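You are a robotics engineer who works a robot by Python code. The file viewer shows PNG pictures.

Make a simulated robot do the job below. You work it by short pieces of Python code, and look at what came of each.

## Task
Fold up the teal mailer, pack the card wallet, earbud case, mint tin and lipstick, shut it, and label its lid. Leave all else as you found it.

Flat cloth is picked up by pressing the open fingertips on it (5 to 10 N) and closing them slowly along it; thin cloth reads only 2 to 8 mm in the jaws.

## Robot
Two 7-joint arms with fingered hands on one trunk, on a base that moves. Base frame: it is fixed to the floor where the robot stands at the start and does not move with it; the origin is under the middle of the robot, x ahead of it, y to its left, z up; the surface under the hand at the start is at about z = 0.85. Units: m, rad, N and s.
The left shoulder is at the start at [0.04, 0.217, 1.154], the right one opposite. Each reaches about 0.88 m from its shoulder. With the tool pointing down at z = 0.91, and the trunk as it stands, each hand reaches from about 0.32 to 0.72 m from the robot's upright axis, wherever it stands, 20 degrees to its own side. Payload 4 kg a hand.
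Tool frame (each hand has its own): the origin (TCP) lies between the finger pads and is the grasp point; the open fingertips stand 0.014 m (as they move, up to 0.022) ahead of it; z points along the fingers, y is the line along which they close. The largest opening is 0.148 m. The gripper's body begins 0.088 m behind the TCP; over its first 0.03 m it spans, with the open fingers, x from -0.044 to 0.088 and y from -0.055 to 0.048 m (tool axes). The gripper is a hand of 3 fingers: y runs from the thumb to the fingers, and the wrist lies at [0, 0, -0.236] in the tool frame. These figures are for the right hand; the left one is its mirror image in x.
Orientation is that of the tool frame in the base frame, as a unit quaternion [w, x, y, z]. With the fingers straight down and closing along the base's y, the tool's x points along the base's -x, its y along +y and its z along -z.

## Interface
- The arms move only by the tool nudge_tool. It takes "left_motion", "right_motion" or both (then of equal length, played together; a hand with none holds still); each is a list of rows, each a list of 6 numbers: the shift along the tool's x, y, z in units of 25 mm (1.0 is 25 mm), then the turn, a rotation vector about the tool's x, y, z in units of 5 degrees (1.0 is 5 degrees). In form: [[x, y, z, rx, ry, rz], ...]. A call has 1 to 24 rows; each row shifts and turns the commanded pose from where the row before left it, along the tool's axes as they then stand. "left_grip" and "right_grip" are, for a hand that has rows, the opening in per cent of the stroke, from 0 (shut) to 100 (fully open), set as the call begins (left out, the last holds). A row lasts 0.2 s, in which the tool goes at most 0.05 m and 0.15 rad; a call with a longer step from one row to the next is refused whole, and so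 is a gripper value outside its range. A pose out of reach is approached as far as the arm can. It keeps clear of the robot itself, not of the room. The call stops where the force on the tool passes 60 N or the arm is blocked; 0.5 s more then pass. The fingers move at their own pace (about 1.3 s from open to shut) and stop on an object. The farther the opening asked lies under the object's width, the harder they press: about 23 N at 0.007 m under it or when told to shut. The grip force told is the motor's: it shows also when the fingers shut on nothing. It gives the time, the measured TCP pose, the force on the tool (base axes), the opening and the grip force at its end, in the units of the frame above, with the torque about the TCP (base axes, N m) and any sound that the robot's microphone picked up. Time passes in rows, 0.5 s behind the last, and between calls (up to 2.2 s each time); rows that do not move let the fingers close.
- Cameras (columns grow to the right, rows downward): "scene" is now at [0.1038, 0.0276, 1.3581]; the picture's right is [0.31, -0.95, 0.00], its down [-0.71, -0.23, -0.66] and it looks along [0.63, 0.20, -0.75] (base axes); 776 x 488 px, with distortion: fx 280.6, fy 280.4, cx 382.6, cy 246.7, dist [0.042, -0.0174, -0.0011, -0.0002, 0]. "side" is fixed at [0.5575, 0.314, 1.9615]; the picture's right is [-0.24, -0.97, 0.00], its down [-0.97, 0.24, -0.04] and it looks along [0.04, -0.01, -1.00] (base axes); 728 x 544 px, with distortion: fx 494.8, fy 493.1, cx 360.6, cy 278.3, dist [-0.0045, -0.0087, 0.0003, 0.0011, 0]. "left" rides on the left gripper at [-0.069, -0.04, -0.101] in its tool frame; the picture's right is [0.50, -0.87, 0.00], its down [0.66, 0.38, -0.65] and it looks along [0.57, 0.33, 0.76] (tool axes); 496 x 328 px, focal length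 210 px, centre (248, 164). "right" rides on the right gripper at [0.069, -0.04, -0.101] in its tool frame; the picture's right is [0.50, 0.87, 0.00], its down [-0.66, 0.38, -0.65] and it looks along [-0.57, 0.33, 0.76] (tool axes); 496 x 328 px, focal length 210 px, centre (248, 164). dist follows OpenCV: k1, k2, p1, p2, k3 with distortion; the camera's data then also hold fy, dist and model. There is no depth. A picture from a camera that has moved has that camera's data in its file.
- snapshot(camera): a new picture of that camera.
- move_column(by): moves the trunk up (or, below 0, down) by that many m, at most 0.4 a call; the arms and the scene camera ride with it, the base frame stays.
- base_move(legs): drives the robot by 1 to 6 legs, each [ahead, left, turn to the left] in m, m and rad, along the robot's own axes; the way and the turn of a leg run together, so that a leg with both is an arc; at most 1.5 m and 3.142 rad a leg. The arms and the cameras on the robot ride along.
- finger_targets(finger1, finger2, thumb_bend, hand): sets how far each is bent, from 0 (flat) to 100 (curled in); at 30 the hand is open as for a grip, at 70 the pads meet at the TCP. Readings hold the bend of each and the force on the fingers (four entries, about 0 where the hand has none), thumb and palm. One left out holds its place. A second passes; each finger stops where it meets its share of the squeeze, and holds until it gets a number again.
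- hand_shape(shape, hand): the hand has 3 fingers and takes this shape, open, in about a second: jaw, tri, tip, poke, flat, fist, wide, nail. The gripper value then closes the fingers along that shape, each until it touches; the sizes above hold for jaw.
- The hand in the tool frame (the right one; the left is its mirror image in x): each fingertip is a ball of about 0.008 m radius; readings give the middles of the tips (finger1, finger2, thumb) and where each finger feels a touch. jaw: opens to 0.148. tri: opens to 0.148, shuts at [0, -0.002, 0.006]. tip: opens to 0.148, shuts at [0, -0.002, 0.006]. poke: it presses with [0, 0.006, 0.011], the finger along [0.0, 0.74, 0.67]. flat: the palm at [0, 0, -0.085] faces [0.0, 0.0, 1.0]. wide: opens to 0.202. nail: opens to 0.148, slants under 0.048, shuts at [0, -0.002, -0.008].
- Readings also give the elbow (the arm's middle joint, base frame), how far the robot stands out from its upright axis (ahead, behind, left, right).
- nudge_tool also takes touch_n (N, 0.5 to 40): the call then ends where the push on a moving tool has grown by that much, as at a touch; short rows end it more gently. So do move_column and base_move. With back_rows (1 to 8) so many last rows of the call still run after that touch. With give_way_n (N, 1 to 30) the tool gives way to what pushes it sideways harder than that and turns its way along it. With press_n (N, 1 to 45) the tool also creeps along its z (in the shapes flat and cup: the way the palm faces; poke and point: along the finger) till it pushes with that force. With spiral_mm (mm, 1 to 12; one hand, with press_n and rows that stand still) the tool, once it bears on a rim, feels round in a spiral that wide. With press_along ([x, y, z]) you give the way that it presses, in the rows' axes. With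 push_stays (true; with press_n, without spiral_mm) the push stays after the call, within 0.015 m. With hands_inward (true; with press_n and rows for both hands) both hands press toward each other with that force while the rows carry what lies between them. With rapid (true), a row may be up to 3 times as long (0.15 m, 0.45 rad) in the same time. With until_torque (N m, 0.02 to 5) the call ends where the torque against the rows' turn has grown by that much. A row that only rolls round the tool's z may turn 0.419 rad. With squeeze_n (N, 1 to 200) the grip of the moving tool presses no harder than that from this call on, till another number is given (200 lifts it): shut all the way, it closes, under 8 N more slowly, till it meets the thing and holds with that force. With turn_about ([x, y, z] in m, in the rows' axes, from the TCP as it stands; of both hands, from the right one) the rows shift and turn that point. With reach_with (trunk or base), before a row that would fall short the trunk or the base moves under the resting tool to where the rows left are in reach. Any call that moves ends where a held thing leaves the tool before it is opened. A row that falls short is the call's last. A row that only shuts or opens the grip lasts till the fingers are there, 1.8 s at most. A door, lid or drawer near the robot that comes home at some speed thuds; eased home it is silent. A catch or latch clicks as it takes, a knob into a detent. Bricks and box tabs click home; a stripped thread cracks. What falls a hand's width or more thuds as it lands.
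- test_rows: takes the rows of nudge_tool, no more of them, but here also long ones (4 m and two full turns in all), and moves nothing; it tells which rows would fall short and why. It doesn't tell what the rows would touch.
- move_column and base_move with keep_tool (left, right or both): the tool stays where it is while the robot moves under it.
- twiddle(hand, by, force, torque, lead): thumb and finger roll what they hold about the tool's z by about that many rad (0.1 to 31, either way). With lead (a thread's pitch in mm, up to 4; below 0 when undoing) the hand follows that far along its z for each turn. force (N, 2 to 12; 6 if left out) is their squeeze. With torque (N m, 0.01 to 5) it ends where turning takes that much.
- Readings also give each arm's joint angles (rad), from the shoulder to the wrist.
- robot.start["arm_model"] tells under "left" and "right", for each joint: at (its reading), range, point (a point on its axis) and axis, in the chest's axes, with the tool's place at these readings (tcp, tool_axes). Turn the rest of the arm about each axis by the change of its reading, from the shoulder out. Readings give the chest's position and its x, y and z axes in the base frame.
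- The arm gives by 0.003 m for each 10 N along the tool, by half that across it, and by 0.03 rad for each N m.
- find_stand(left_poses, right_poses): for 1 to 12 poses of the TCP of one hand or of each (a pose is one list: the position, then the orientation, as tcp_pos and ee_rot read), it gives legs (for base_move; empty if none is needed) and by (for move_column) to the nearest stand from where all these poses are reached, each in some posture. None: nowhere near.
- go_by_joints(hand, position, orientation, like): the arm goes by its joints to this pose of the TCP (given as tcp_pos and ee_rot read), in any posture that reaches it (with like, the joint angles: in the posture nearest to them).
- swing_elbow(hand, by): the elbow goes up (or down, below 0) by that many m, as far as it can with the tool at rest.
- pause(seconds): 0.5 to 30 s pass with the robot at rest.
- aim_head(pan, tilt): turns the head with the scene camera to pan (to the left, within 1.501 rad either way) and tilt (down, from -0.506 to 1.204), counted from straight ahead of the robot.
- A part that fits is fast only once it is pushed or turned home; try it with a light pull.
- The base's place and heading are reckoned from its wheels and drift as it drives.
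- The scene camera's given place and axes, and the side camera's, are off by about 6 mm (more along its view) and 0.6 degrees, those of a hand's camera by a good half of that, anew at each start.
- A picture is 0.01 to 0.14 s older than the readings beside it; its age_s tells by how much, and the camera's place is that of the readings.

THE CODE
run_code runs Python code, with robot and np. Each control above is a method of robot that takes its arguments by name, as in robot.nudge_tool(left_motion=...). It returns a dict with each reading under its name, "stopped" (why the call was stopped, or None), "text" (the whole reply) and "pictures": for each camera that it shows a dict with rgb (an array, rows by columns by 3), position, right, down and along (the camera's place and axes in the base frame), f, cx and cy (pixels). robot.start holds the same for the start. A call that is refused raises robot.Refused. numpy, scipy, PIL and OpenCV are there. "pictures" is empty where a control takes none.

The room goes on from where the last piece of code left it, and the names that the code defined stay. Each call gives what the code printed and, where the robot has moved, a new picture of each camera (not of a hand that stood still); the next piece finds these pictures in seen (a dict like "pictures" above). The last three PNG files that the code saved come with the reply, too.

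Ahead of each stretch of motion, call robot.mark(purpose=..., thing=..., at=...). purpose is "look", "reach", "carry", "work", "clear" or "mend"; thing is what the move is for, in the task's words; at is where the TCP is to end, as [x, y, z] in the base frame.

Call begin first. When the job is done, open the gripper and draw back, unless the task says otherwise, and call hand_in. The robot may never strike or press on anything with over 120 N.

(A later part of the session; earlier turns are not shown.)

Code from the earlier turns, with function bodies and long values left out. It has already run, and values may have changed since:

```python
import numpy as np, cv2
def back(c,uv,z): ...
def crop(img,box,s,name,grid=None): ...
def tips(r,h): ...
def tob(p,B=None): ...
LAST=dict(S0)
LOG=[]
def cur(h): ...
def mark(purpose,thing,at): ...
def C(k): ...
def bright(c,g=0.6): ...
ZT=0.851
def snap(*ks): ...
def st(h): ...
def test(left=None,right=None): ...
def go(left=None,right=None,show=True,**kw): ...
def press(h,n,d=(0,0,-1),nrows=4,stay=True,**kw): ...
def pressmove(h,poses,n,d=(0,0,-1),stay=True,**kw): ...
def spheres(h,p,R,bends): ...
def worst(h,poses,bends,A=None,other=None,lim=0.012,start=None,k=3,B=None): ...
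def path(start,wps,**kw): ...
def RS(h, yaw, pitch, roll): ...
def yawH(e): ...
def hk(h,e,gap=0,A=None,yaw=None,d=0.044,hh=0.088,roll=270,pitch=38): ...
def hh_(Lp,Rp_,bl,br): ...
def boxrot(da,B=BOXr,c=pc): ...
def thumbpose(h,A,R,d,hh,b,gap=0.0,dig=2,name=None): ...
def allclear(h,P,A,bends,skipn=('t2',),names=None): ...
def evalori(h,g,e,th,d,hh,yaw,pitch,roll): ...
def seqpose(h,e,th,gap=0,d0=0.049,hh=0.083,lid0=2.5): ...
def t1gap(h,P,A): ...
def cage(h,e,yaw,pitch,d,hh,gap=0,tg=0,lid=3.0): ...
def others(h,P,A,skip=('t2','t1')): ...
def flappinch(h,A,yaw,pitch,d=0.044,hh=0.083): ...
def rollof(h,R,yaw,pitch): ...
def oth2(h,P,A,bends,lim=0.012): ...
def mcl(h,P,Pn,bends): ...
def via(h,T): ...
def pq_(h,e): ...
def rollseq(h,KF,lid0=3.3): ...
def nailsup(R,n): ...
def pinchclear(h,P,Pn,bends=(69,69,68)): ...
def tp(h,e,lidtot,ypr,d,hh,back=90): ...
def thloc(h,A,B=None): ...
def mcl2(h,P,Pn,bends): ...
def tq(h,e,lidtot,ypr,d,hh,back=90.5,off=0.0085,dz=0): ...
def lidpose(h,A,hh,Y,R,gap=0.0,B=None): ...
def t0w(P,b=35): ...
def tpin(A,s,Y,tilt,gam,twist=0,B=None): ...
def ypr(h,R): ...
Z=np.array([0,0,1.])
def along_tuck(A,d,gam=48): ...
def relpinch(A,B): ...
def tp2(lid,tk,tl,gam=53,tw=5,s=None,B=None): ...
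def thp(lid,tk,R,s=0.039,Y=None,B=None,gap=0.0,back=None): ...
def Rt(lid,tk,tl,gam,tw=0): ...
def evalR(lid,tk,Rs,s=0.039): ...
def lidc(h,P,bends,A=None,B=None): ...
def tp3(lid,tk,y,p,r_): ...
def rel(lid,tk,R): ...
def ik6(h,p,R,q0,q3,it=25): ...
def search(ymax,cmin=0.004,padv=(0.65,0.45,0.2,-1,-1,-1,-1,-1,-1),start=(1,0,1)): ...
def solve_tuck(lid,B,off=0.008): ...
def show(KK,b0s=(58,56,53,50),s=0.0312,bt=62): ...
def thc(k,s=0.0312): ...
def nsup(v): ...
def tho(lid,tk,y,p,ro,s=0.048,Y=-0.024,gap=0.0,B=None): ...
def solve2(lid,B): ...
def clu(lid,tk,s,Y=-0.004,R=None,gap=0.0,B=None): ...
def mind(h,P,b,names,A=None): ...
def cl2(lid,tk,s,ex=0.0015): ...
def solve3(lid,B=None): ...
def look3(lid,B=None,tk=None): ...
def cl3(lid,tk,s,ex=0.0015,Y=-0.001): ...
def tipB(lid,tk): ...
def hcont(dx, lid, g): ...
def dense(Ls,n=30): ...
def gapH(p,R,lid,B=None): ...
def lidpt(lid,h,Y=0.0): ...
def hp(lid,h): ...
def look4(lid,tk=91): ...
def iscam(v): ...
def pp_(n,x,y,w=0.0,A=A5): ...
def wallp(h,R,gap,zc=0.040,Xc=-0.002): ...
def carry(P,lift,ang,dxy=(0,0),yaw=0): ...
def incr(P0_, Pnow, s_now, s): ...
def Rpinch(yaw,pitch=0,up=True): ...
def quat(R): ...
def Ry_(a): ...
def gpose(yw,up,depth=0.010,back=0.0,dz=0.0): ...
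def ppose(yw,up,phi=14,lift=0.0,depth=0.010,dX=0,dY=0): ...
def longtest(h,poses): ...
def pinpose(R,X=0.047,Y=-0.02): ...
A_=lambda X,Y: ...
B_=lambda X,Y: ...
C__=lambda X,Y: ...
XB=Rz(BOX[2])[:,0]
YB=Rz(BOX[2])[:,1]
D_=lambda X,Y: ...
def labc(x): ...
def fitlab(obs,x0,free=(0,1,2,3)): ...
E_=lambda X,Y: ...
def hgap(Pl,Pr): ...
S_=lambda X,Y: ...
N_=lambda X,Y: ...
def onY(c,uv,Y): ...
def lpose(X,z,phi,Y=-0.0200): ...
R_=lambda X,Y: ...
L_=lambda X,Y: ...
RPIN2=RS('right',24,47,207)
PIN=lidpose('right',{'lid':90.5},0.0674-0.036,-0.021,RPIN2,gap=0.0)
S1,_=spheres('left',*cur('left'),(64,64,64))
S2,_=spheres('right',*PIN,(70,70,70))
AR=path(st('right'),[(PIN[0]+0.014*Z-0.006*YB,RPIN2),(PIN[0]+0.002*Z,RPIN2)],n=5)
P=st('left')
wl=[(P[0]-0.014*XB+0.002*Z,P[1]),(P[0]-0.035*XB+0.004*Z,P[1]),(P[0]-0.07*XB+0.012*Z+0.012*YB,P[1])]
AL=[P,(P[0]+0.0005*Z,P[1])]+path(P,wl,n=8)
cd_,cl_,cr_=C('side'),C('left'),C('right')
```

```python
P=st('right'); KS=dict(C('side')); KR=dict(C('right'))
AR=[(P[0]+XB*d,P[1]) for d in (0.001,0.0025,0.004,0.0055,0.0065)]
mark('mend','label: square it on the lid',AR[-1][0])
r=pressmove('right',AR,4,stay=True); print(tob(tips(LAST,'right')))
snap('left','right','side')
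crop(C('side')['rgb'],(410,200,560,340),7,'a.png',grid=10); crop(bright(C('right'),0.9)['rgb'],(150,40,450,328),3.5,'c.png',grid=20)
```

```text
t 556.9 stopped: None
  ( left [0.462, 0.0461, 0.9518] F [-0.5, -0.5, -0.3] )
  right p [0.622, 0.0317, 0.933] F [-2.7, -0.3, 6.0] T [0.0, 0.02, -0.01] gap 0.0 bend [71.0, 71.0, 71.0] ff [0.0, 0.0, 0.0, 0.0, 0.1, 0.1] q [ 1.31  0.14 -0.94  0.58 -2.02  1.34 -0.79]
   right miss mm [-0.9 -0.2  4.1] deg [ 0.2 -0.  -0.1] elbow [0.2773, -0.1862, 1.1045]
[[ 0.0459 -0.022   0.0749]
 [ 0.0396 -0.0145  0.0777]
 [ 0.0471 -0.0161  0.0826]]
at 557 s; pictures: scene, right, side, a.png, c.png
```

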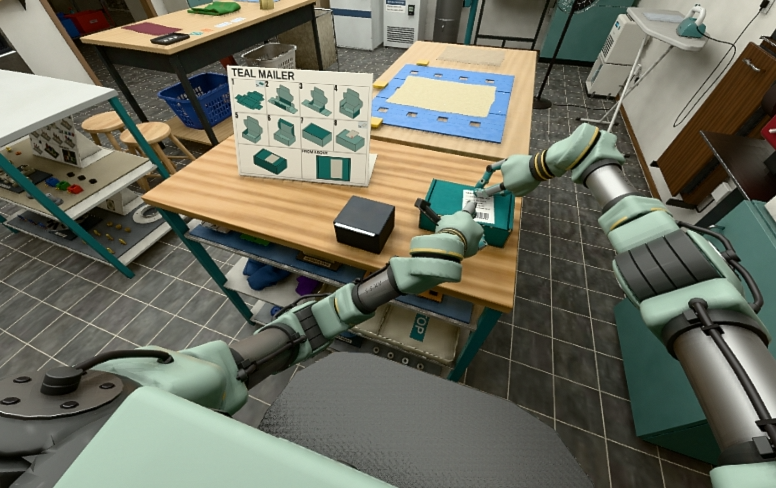

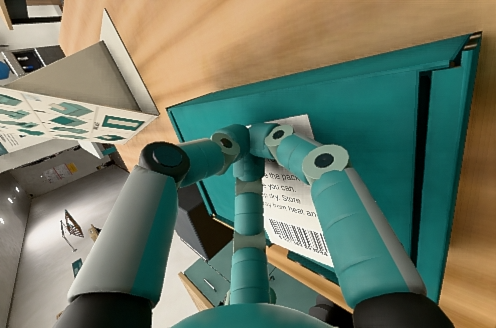

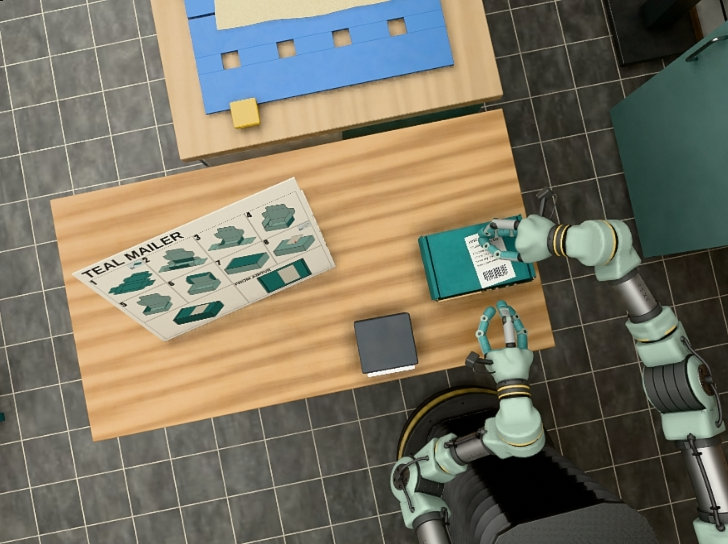

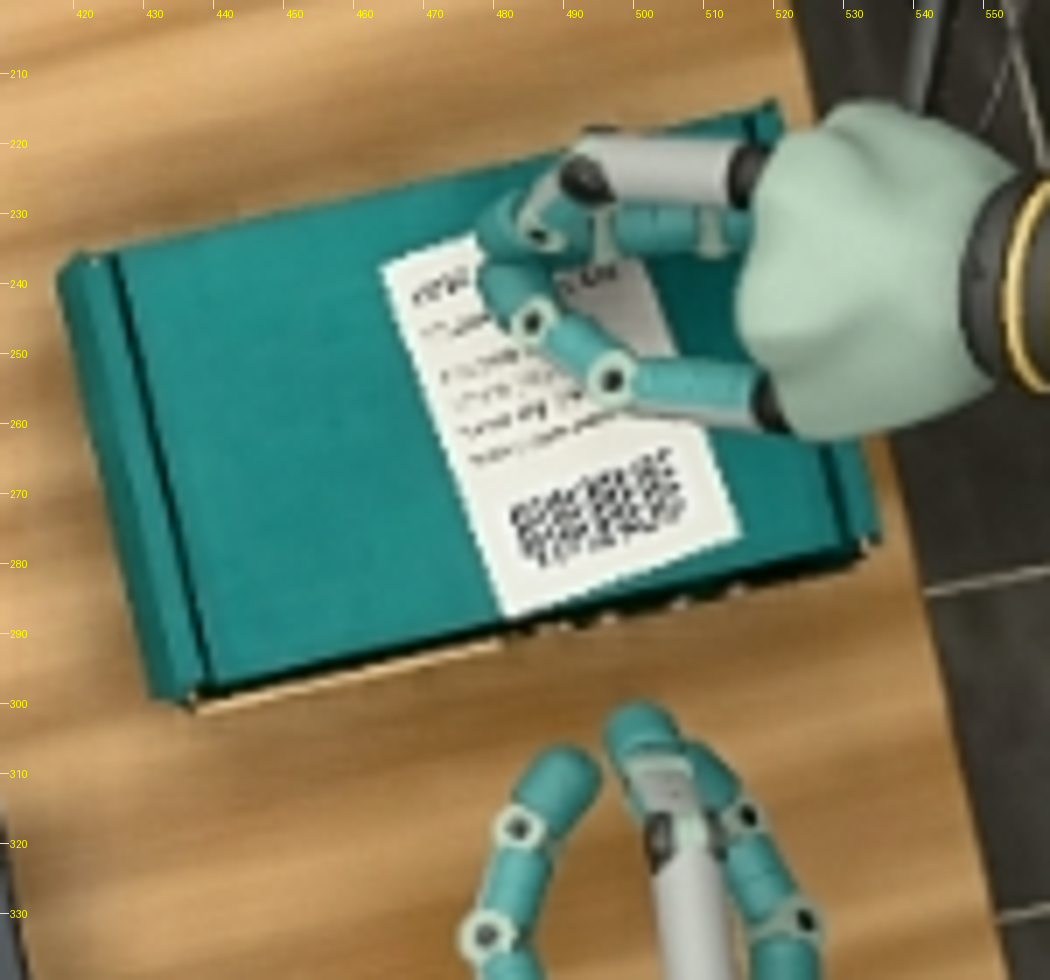

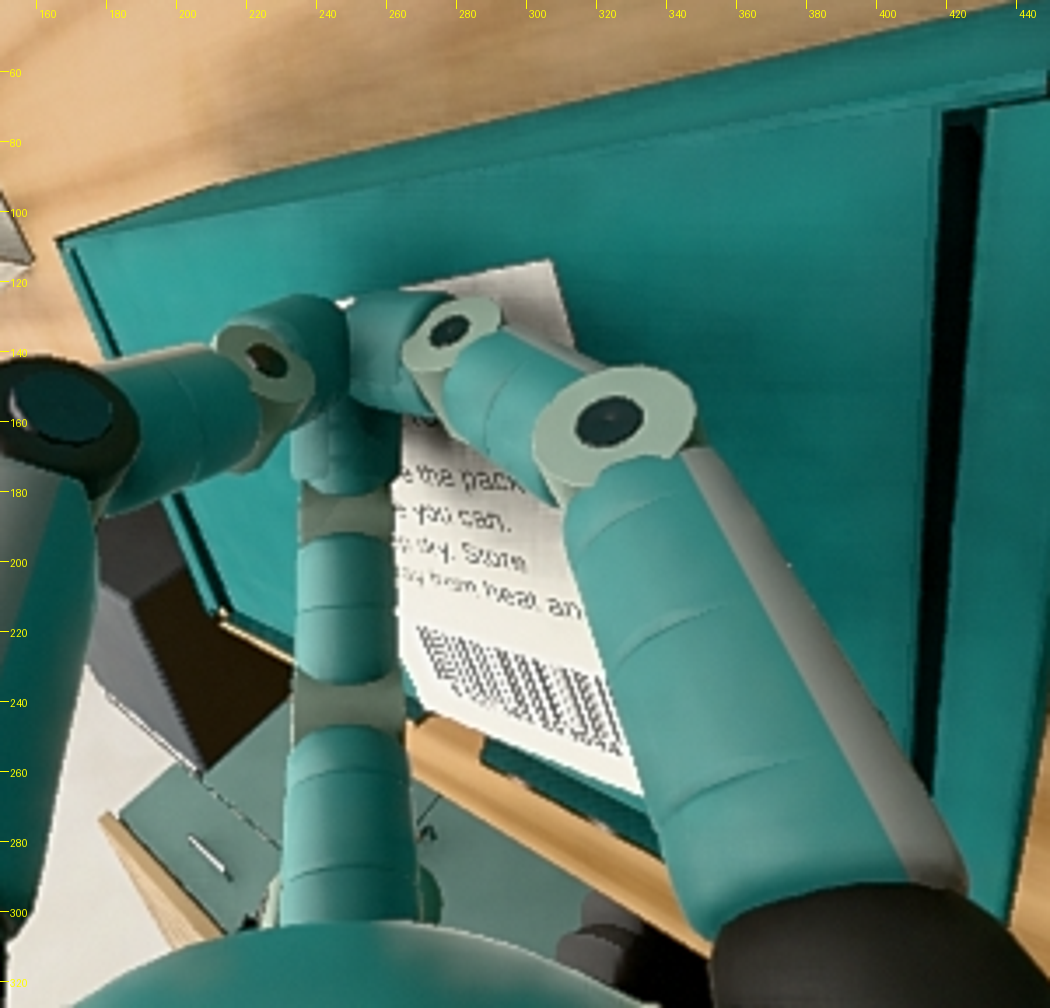

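```python
snap('scene','side','right','left')
crop(seen['side']['rgb'],(410,200,560,340),7,'a.png',grid=10)
crop(seen['scene']['rgb'],(330,130,600,330),4,'b.png',grid=20)
crop(seen['left']['rgb'],(0,0,496,328),2,'c.png')
print(LAST['text'][:1800])
```

```text
t: 556.9
left_tcp_pos: [0.462, 0.0461, 0.9518]
left_ee_rot: [0.319, -0.558, 0.636, -0.427]
left_contact_force: [-0.5, -0.5, -0.3]
left_wrist_torque: [-0.01, -0.02, -0.03]
left_finger_gap: 0.0183
left_finger_force: 0.1
left_shape: jaw
left_bend: [65.0, 65.0, 65.0]
left_finger forces: [0.1, 0.0, 0.0, 0.0, 0.0, 0.0]
left_fingertips: [[-0.0148, 0.0078, 0.0057], [0.0156, 0.009, 0.0064], [-0.0001, -0.0156, 0.0062]]
left_joint angles: [0.614, 0.106, -0.817, 2.019, 0.387, -1.742, -1.859]
left_elbow: [0.1417, 0.2875, 0.8921]
right_tcp_pos: [0.622, 0.0317, 0.933]
right_ee_rot: [-0.368, 0.835, -0.41, -0.006]
right_contact_force: [-2.7, -0.3, 6.0]
right_still pressing with: 4
right_wrist_torque: [0.0, 0.02, -0.01]
right_finger_gap: 0.0
right_finger_force: 23.1
right_shape: jaw
right_bend: [71.0, 71.0, 71.0]
right_finger forces: [0.0, 0.0, 0.0, 0.0, 0.1, 0.1]
right_fingertips: [[0.0056, 0.0021, 0.0056], [-0.0046, 0.0016, 0.0065], [0.0001, -0.0058, 0.004]]
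right_joint angles: [1.309, 0.141, -0.939, 0.583, -2.025, 1.339, -0.794]
right_elbow: [0.2773, -0.1862, 1.1045]
right joints allow a turn about the tool's z of: [3.84, -2.094]
trunk travel left (down, up): [-0.352, 0.154]
robot x, y, heading: [-0.1237, 0.053, 0.015]
stands out: [0.809, 0.276, 0.308, 0.322]
chest position: [-0.1157, 0.0525, 1.1806]
chest axes: [[0.9999, 0.0146, -0.0038], [-0.0146, 0.9999, 0.0003], [0.0038, -0.0002, 1.0]]
head pan, tilt: [0.314, 0.841]
at 557 s; pictures: a.png, b.png, c.png
```

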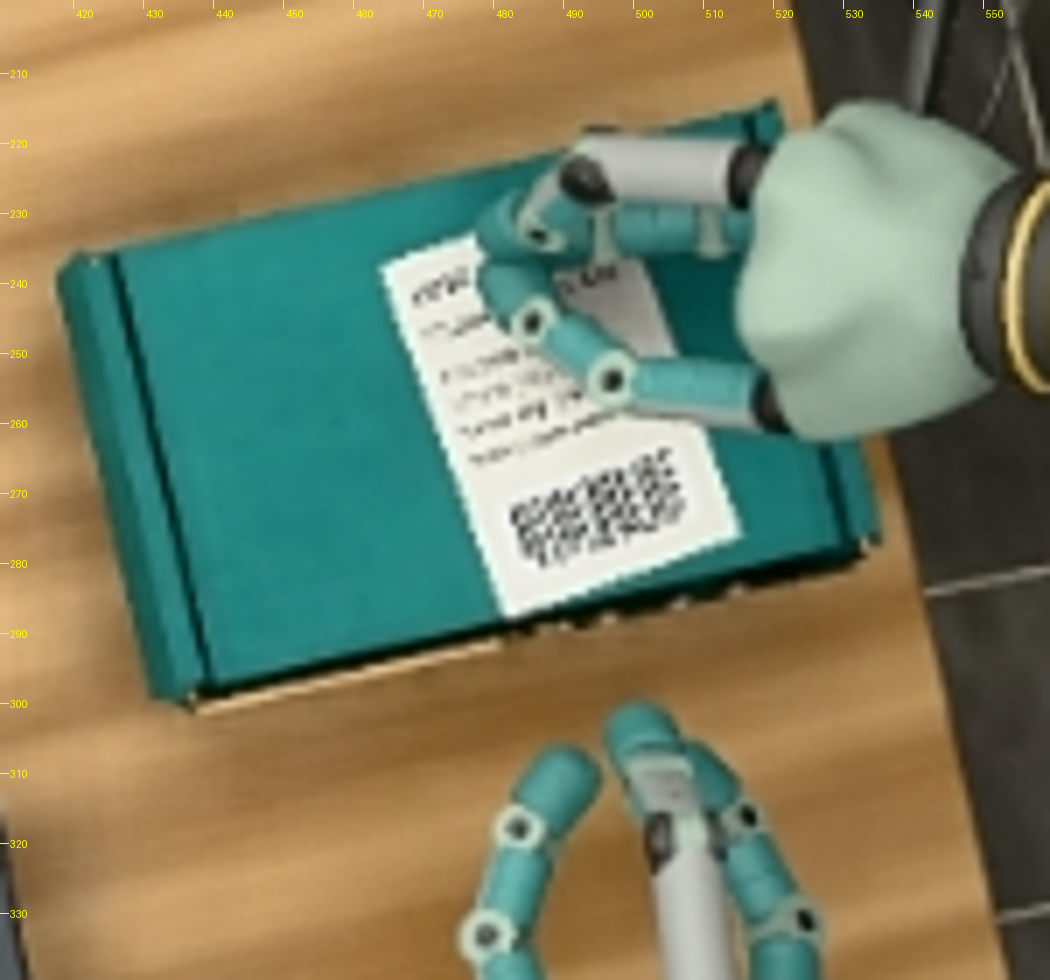

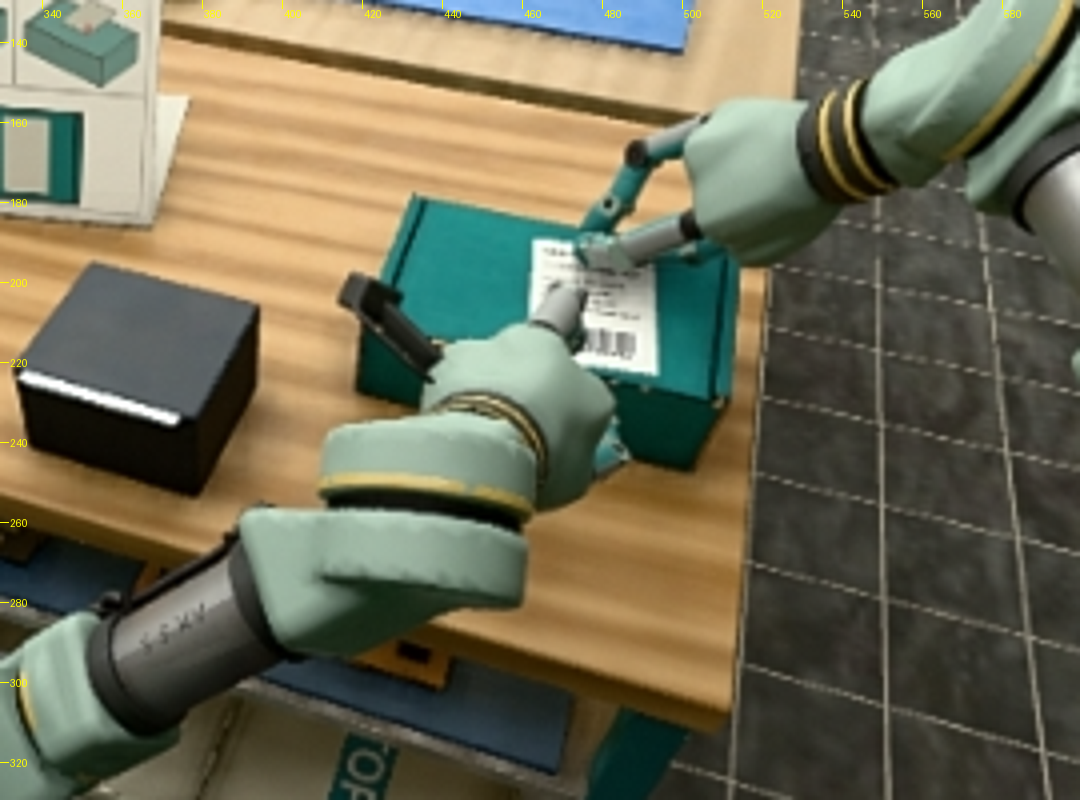

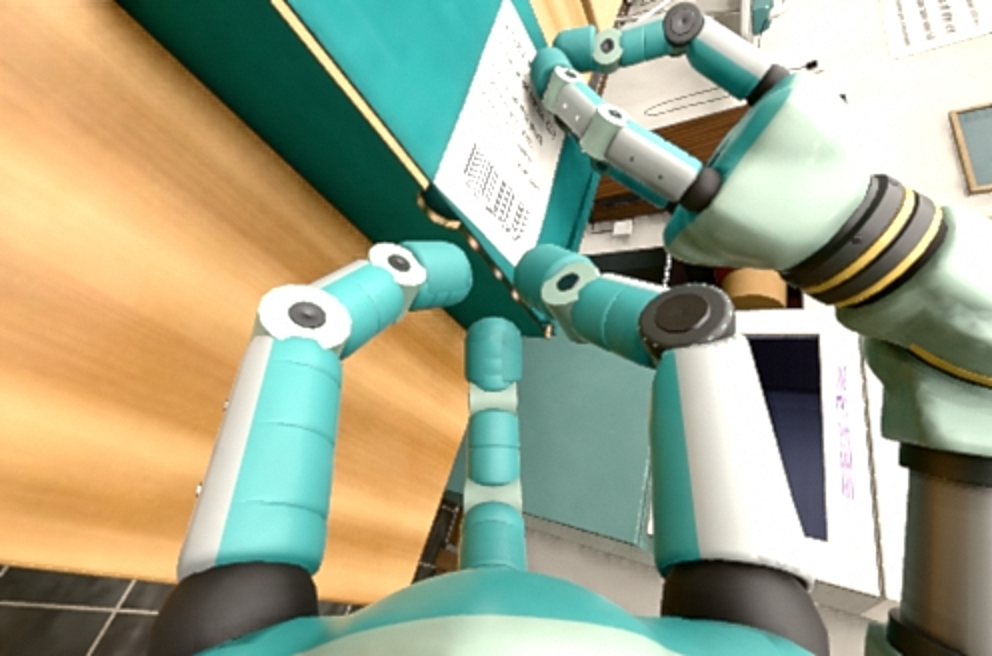

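```python
AL={'lid':90.5}
pR,RR=st('right'); pL,RLf=st('left')
print(pR,cur('right')[0],pL, RLf[:,2])
mid=lidpose('right',AL,0.0674+0.006,-0.025,RPIN2,gap=0.002)
frn=lidpose('right',AL,0.0674+0.044,-0.030,RPIN2,gap=0.002)
far=lidpose('right',AL,0.0674-0.046,-0.022,RPIN2,gap=0.0)
print(far[0],mid[0],frn[0])
for j in robot.start['arm_model']['left']['joints'] if 'joints' in robot.start['arm_model']['left'] else []: print(j)
```

```text
[0.6231 0.032  0.9309] [0.622  0.0317 0.933 ] [0.4638 0.0474 0.9523] [ 0.882  -0.1866 -0.4328]
[0.6255 0.0306 0.9354] [0.5734 0.0286 0.936 ] [0.5353 0.0244 0.935 ]
at 557 s; pictures: scene, side
```

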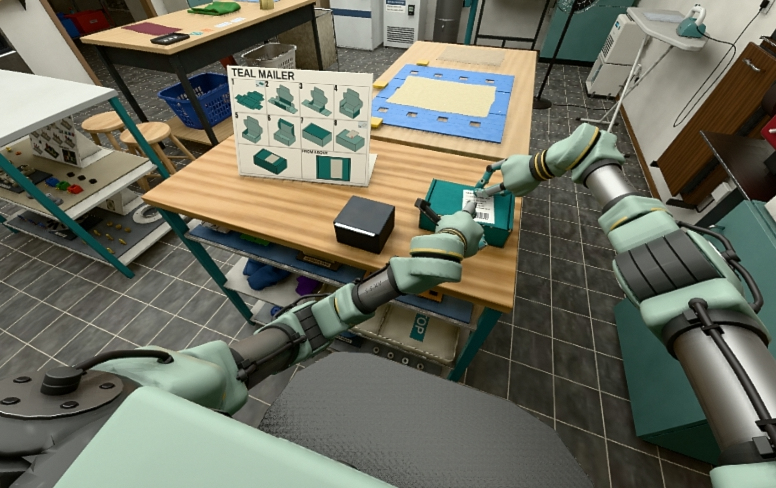

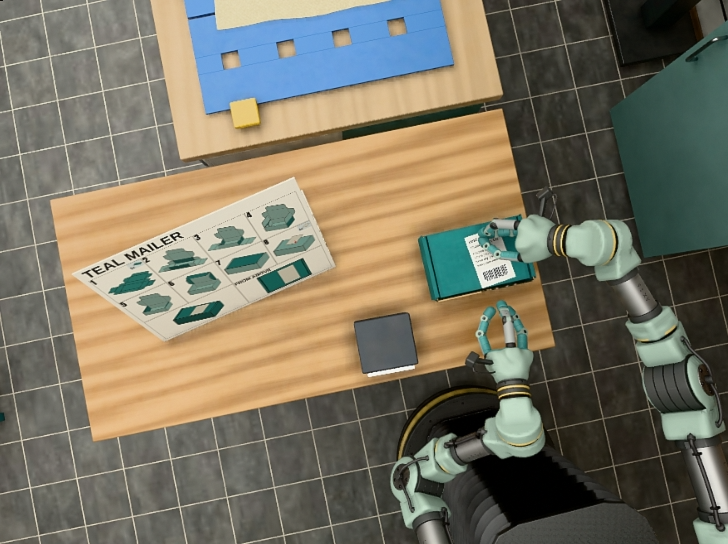

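```python
up1=(pR+np.array([-0.004,0,0.011]),RPIN2)
up2=(mid[0]+np.array([0.006,0,0.006]),RPIN2)
PR=path(st('right'),[up1,up2,mid],n=5)
PL=path(st('left'),[(np.array([0.385,0.095,1.03]),RLf)],n=5)
for p,R in PR: print(np.round(p,4))
print(test(left=PL,right=PR))
print(worst('right',PR,[71,71,71],AL,lim=0.01))
for b in (65,48,30):
    print(b,worst('left',PL,[b]*3,AL,lim=0.03,other=('right',mid[0],RPIN2,[71]*3)))
```

```text
[0.6211 0.032  0.9393]
[0.6111 0.0314 0.942 ]
[0.5937 0.0296 0.942 ]
[0.5782 0.0286 0.9417]
[0.5734 0.0286 0.936 ]
True
{'t0-lid': (0, 0), 'f0-lid': (1, 0), 't1-lid': (4, 0), 'f1-lid': (9, 0), 't2-lid': (9, 0)}
65 {}
48 {}
30 {}
at 557 s; pictures: scene, side
```

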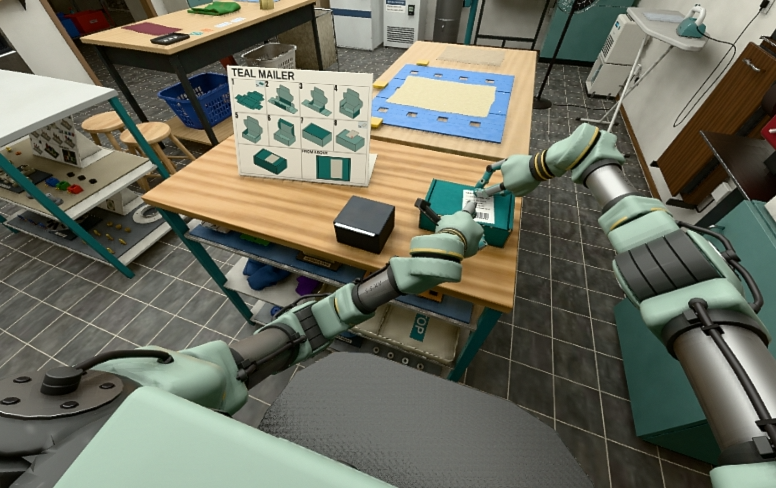

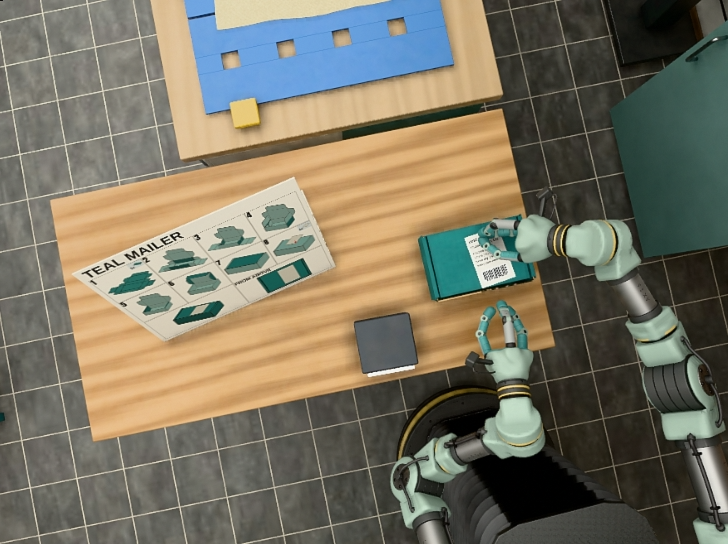

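```python
mark('work','label',mid[0])
r=go(left=PL,right=PR,left_grip=100)
r=press('right',8,nrows=5,stay=True)
print(r['text'][:400])
snap('side')
crop(seen['side']['rgb'],(410,200,560,340),7,'a.png',grid=10)
```

```text
t 559.3 stopped: None
  left p [0.3867, 0.0947, 1.0315] F [-0.5, -0.4, 0.5] T [-0.02, -0.01, 0.02] gap 0.1473 bend [30.0, 30.0, 30.0] ff [0.1, 0.0, 0.0, 0.1, 0.0, 0.0] q [ 0.55 -0.01 -0.6   2.43  0.73 -2.34 -1.83]
  right p [0.5738, 0.027, 0.9362] F [-0.6, 0.6, 0.4] T [-0.02, 0.01, 0.01] gap 0.0 bend [71.0, 71.0, 71.0] ff [0.1, 0.0, 0.0, 0.0, 0.0, 0.1] q [ 1.2   0.32 -0.97  1.08 -2.11  1.34 -0.48]
   left miss mm [ 1.7 -0.3  1.5] deg [ 0.2 -0.1 -0.1] elbow [0.131, 0.2547, 0.8822]
   right miss mm [ 0.4 -1.6  0.2] deg [ 0.  -0.  -0.2] elbow [0.2589, -0.2514, 1.0671]
t 560.4 stopped: None
  ( left [0.3854, 0.095, 1.0307] F [0.1, -0.3, 0.0] )
  right p [0.5737, 0.0262, 0.9312] F [-1.5, -0.4, 9.2] T [0.0, 0.01, -0.01] gap 0.0 bend [71.0, 71.0, 71.0] ff [0.1, 0.0, 0.0, 0.0, 0.0, 0.0] q [ 1.19  0.32 -0.97  1.07 -2.1   1.33 -0.49]
t: 560.4
left_tcp_pos: [0.3854, 0.095, 1.0307]
left_ee_rot: [0.32, -0.558, 0.636, -0.426]
left_contact_force: [0.1, -0.3, 0.0]
left_mean force: [0.16, -0.06, 0.33]
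left_wrist_torque: [-0.01, 0.03, -0.02]
left_finger_gap: 0.1473
left_finger_force: 0.1
left_shape: jaw
left_bend: [30.0, 30.0, 30.0]
left_finger forces: [0.0, 0.1, 0.0, 0.1, 0.0, 0.1]
left_fingertips: [[-0.0709, 0.0413, 0.0067], [0.0709
at 560 s; pictures: scene, right, left, side, a.png
```

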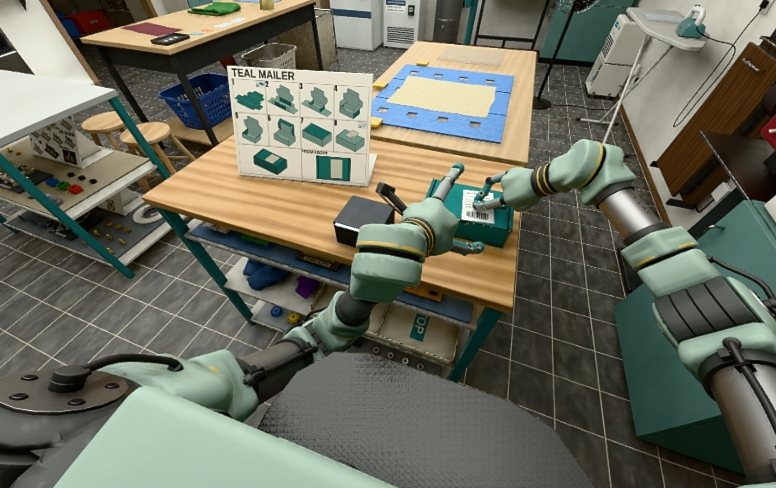

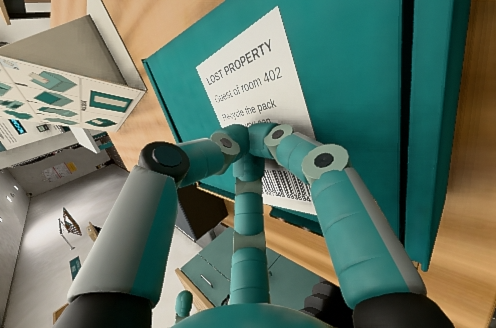

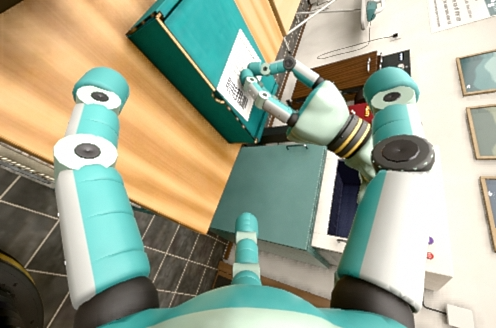

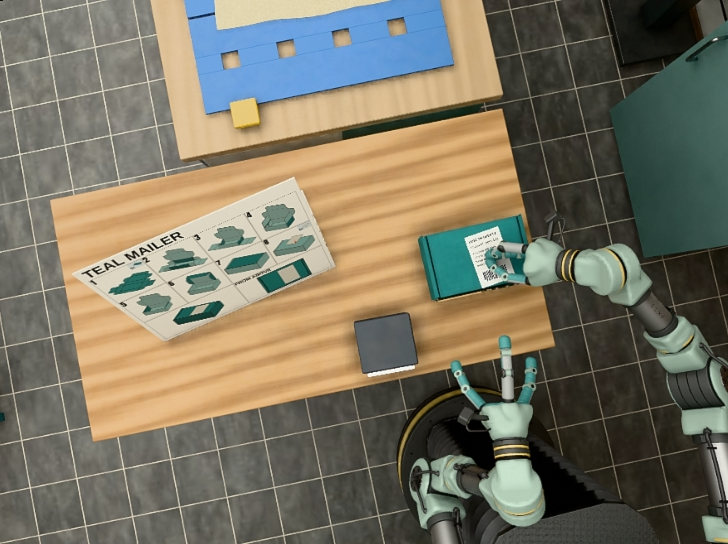

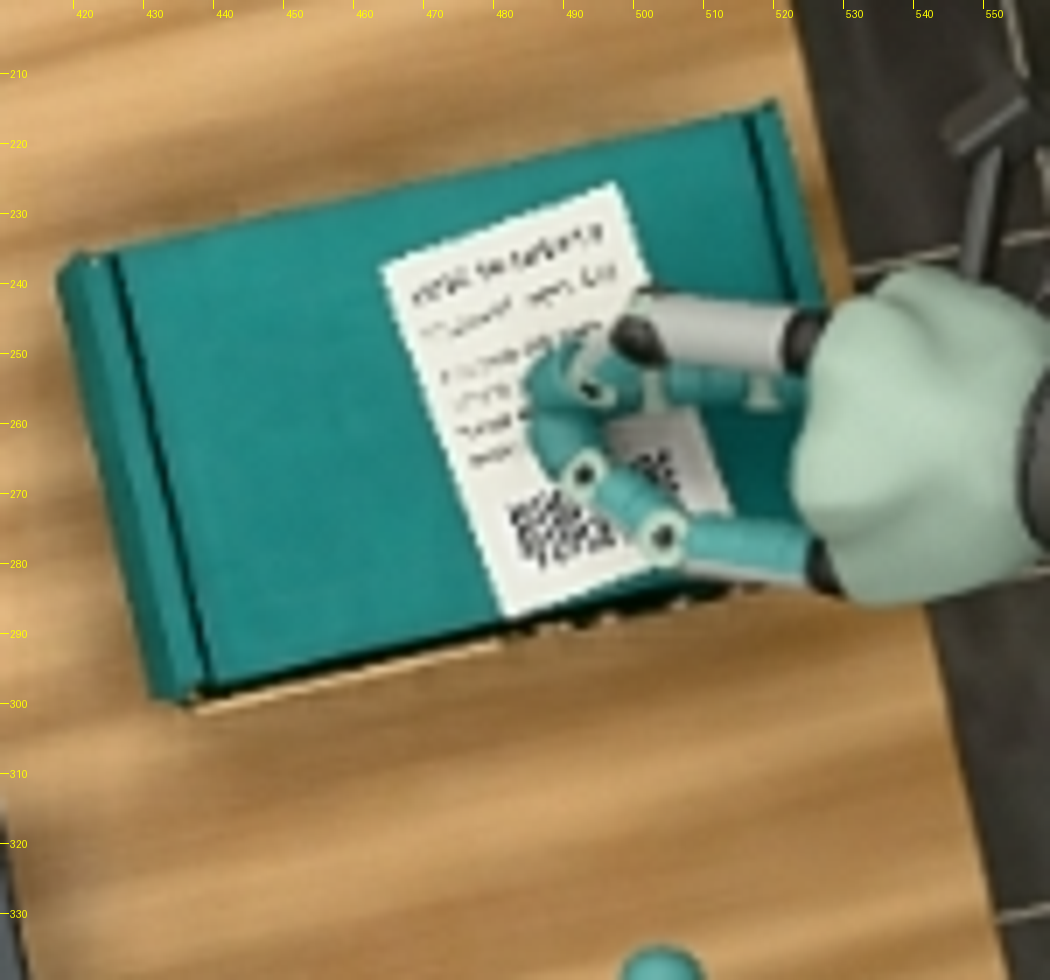

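```python
pR,RR=st('right')
PR=path(st('right'),[(pR+np.array([-0.003,0,0.011]),RPIN2),(frn[0]+np.array([0.005,0,0.005]),RPIN2),(frn[0]+np.array([0,0.001,-0.001]),RPIN2)],n=4)
for p,R in PR: print(np.round(p,4))
assert test(right=PR)
mark('work','label',frn[0])
r=go(right=PR)
r=press('right',8,nrows=5,stay=True)
print([l for l in r['text'].split('\n') if 'sound' in l or 'heard' in l or 'mean' in l or 'press' in l])
snap('side')
crop(seen['side']['rgb'],(410,200,560,340),7,'a.png',grid=10)
```

```text
[0.5725 0.0282 0.935 ]
[0.5593 0.0267 0.9391]
[0.5403 0.0244 0.94  ]
[0.5353 0.0254 0.934 ]
t 561.7 stopped: None
  ( left [0.3869, 0.0942, 1.0313] F [0.2, 0.2, 0.8] )
  right p [0.5338, 0.0282, 0.9358] F [0.1, -0.2, 0.0] T [-0.01, 0.01, 0.0] gap 0.0 bend [71.0, 71.0, 71.0] ff [0.1, 0.0, 0.0, 0.1, 0.0, 0.0] q [ 1.14  0.42 -0.98  1.34 -2.17  1.34 -0.3 ]
   right miss mm [-1.5  2.8  1.8] deg [ 0.1 -0.1 -0.4] elbow [0.2446, -0.282, 1.0512]
t 562.9 stopped: None
  ( left [0.3852, 0.0935, 1.0317] F [-0.3, 0.0, -0.4] )
  right p [0.5334, 0.0265, 0.9305] F [-0.3, -0.9, 9.1] T [-0.05, -0.01, 0.0] gap 0.0 bend [71.0, 71.0, 71.0] ff [0.1, 0.1, 0.1, 0.0, 0.0, 0.0] q [ 1.13  0.42 -0.98  1.34 -2.16  1.32 -0.32]
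['left_mean force: [-0.21, -0.32, 0.03]', 'right_mean force: [-0.39, -0.38, 4.0]', 'right_still pressing with: 8']
at 563 s; pictures: scene, right, side, a.png
```

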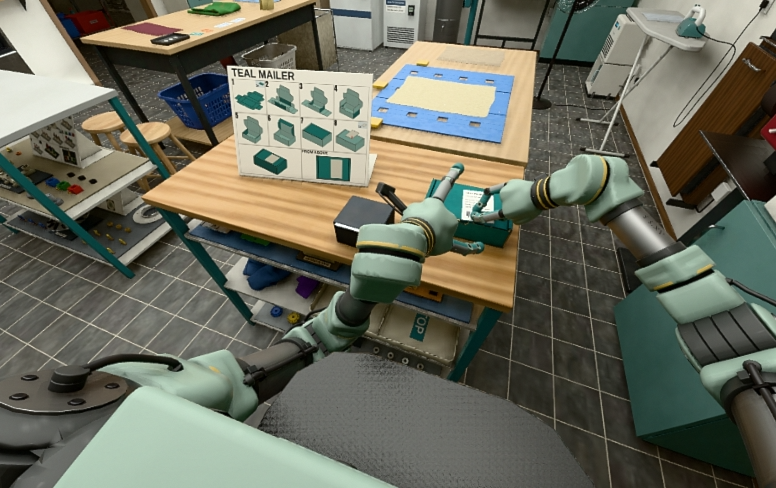

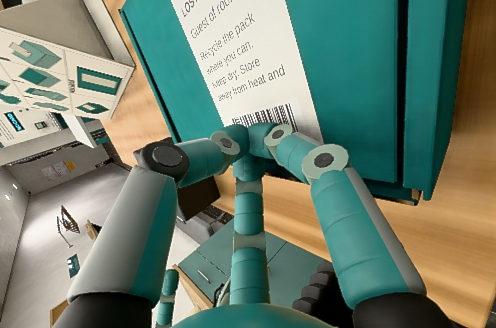

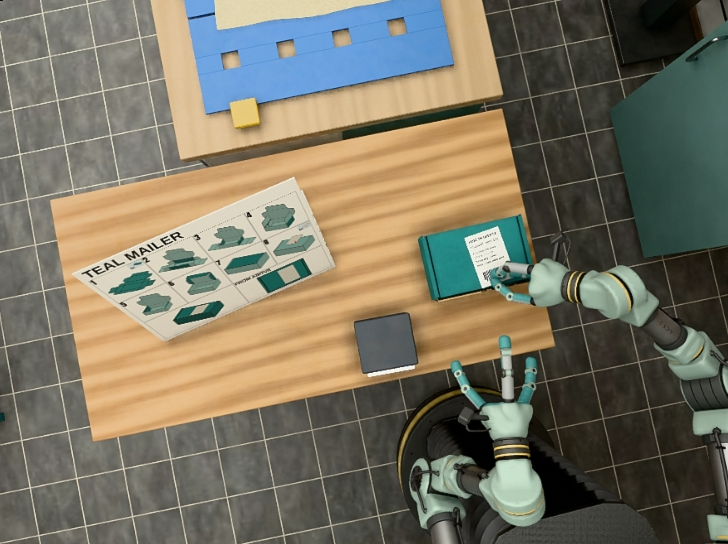

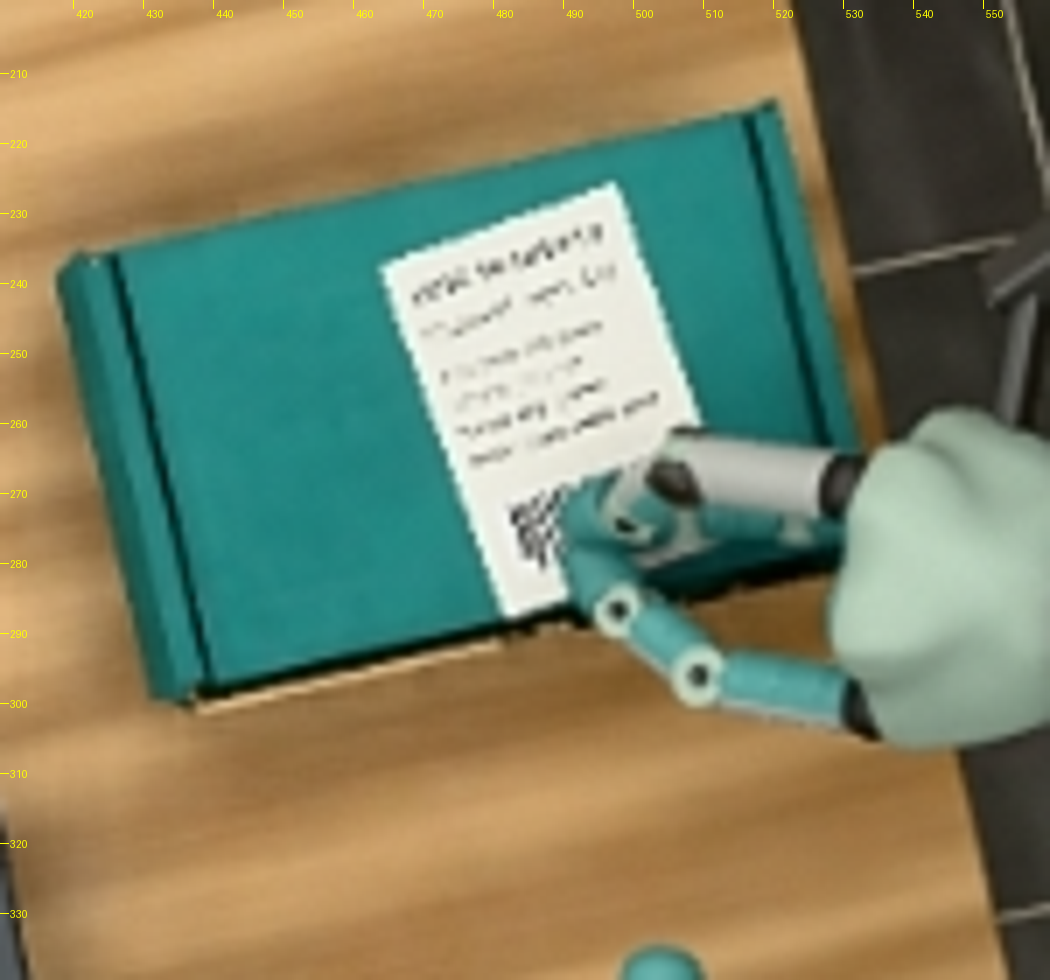

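```python
pR,RR=st('right')
W1=(pR+np.array([-0.003,-0.012,0.065]),RPIN2)
W2=(np.array([0.47,-0.11,1.07]),RPIN2)
P1=path(st('right'),[(pR+np.array([0,0,0.02]),RPIN2),W1],n=3)
P2=path(W1,[W2],n=6)
ok=test(right=P1+P2); print(ok)
oth=('left',)+tuple(cur('left'))+([30]*3,)
print(worst('right',P1,[71]*3,AL,lim=0.02,other=oth))
for b in (71,50,30): print(b,worst('right',P2,[b]*3,AL,lim=0.04,other=oth,start=W1))
for p,R in P1+P2: print(np.round(p,3))
```

```text
True
{'t0-lid': (2, 0), 'f0-lid': (3, 0), 't1-lid': (6, 0), 'f1-lid': (10, 0), 't2-lid': (10, 0), 'f1-front': (12, 0), 't1-tuck': (12, 0), 'f1-tuck': (12, 0), 't1-front': (15, 0), 'f0-rR': (15, 0), 'f0-iR': (15, 0), 'f0-tuck': (16, 0), 't0-tuck': (16, 0), 'f0-dR': (17, 0), 'f2-lid': (18, 0), 'f0-oR': (20, 0)}
71 {}
50 {'t0-lid': (39, 0)}
30 {'t0-rR': (14, 0), 't0-oR': (15, 0), 't0-iR': (15, 0), 't0-eFR': (18, 0), 't0-lid': (19, 0), 't0-dR': (19, 0), 'f0-oR': (21, 0), 'f0-rR': (21, 0), 'f0-iR': (22, 0), 'f0-eFR': (24, 0), 'f0-lid': (27, 0), 'f0-dR': (27, 0), 't0-tuck': (39, 0)}
[0.533 0.027 0.948]
[0.532 0.023 0.969]
[0.53  0.015 0.99 ]
[0.525 0.003 0.998]
[ 0.512 -0.022  1.014]
[ 0.5   -0.048  1.03 ]
[ 0.488 -0.073  1.046]
[ 0.476 -0.099  1.063]
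[ 0.47 -0.11  1.07]
at 563 s; pictures: scene, side
```

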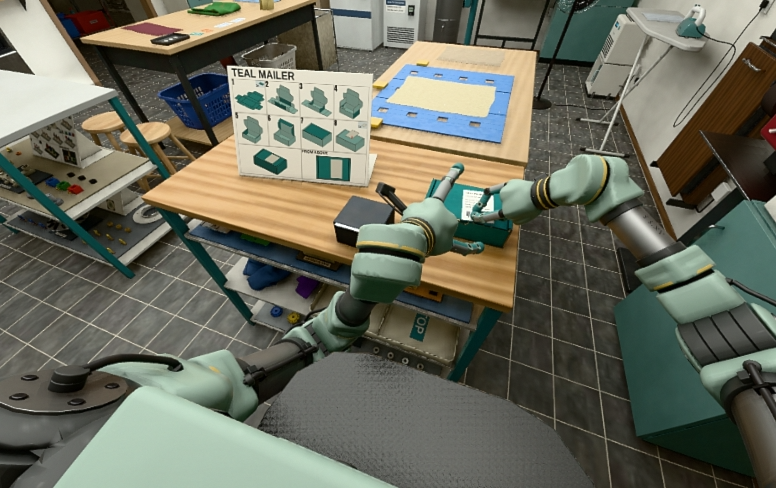

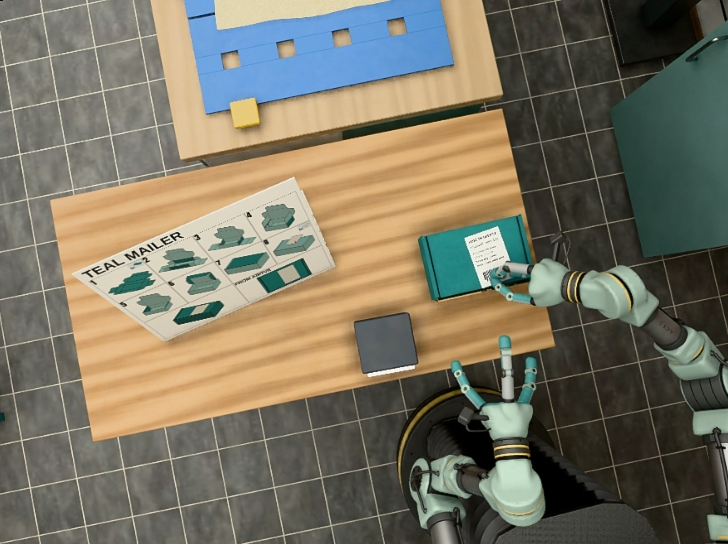

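```python
mark('clear','label',W2[0])
r=go(right=P1)
P2=path(st('right'),[W2],n=6)
r=go(right=P2,right_grip=100)
snap('side','scene','left','right')
crop(seen['side']['rgb'],(410,200,560,340),7,'a.png',grid=10)
crop(seen['left']['rgb'],(100,0,320,170),5,'b.png')
crop(seen['right']['rgb'],(0,0,496,328),2,'c.png')
```

```text
t 564.0 stopped: None
  ( left [0.386, 0.096, 1.0304] F [-0.3, 0.7, 0.3] )
  right p [0.5297, 0.0142, 0.9902] F [0.4, 0.4, -0.5] T [0.01, 0.02, 0.0] gap 0.0 bend [71.0, 71.0, 71.0] ff [0.0, 0.0, 0.0, 0.0, 0.0, 0.1] q [ 1.23  0.46 -0.98  1.39 -2.13  1.42 -0.28]
   right miss mm [-0.4 -0.7 -0.2] deg [ 0.  -0.  -0.2] elbow [0.2494, -0.2975, 1.0849]
t 565.8 stopped: None
  ( left [0.3862, 0.0961, 1.0303] F [0.2, 0.3, 0.7] )
  right p [0.4712, -0.1132, 1.071] F [0.2, -1.4, -0.6] T [-0.01, -0.03, -0.01] gap 0.1477 bend [30.0, 30.0, 30.0] ff [0.2, 0.0, 0.1, 0.0, 0.1, 0.1] q [ 1.3   0.8  -0.9   1.63 -1.96  1.59 -0.36]
   right miss mm [ 1.2 -3.2  1. ] deg [ 0.1 -0.1 -0.1] elbow [0.1945, -0.4018, 1.1261]
at 566 s; pictures: scene, right, side, a.png, b.png, c.png
```

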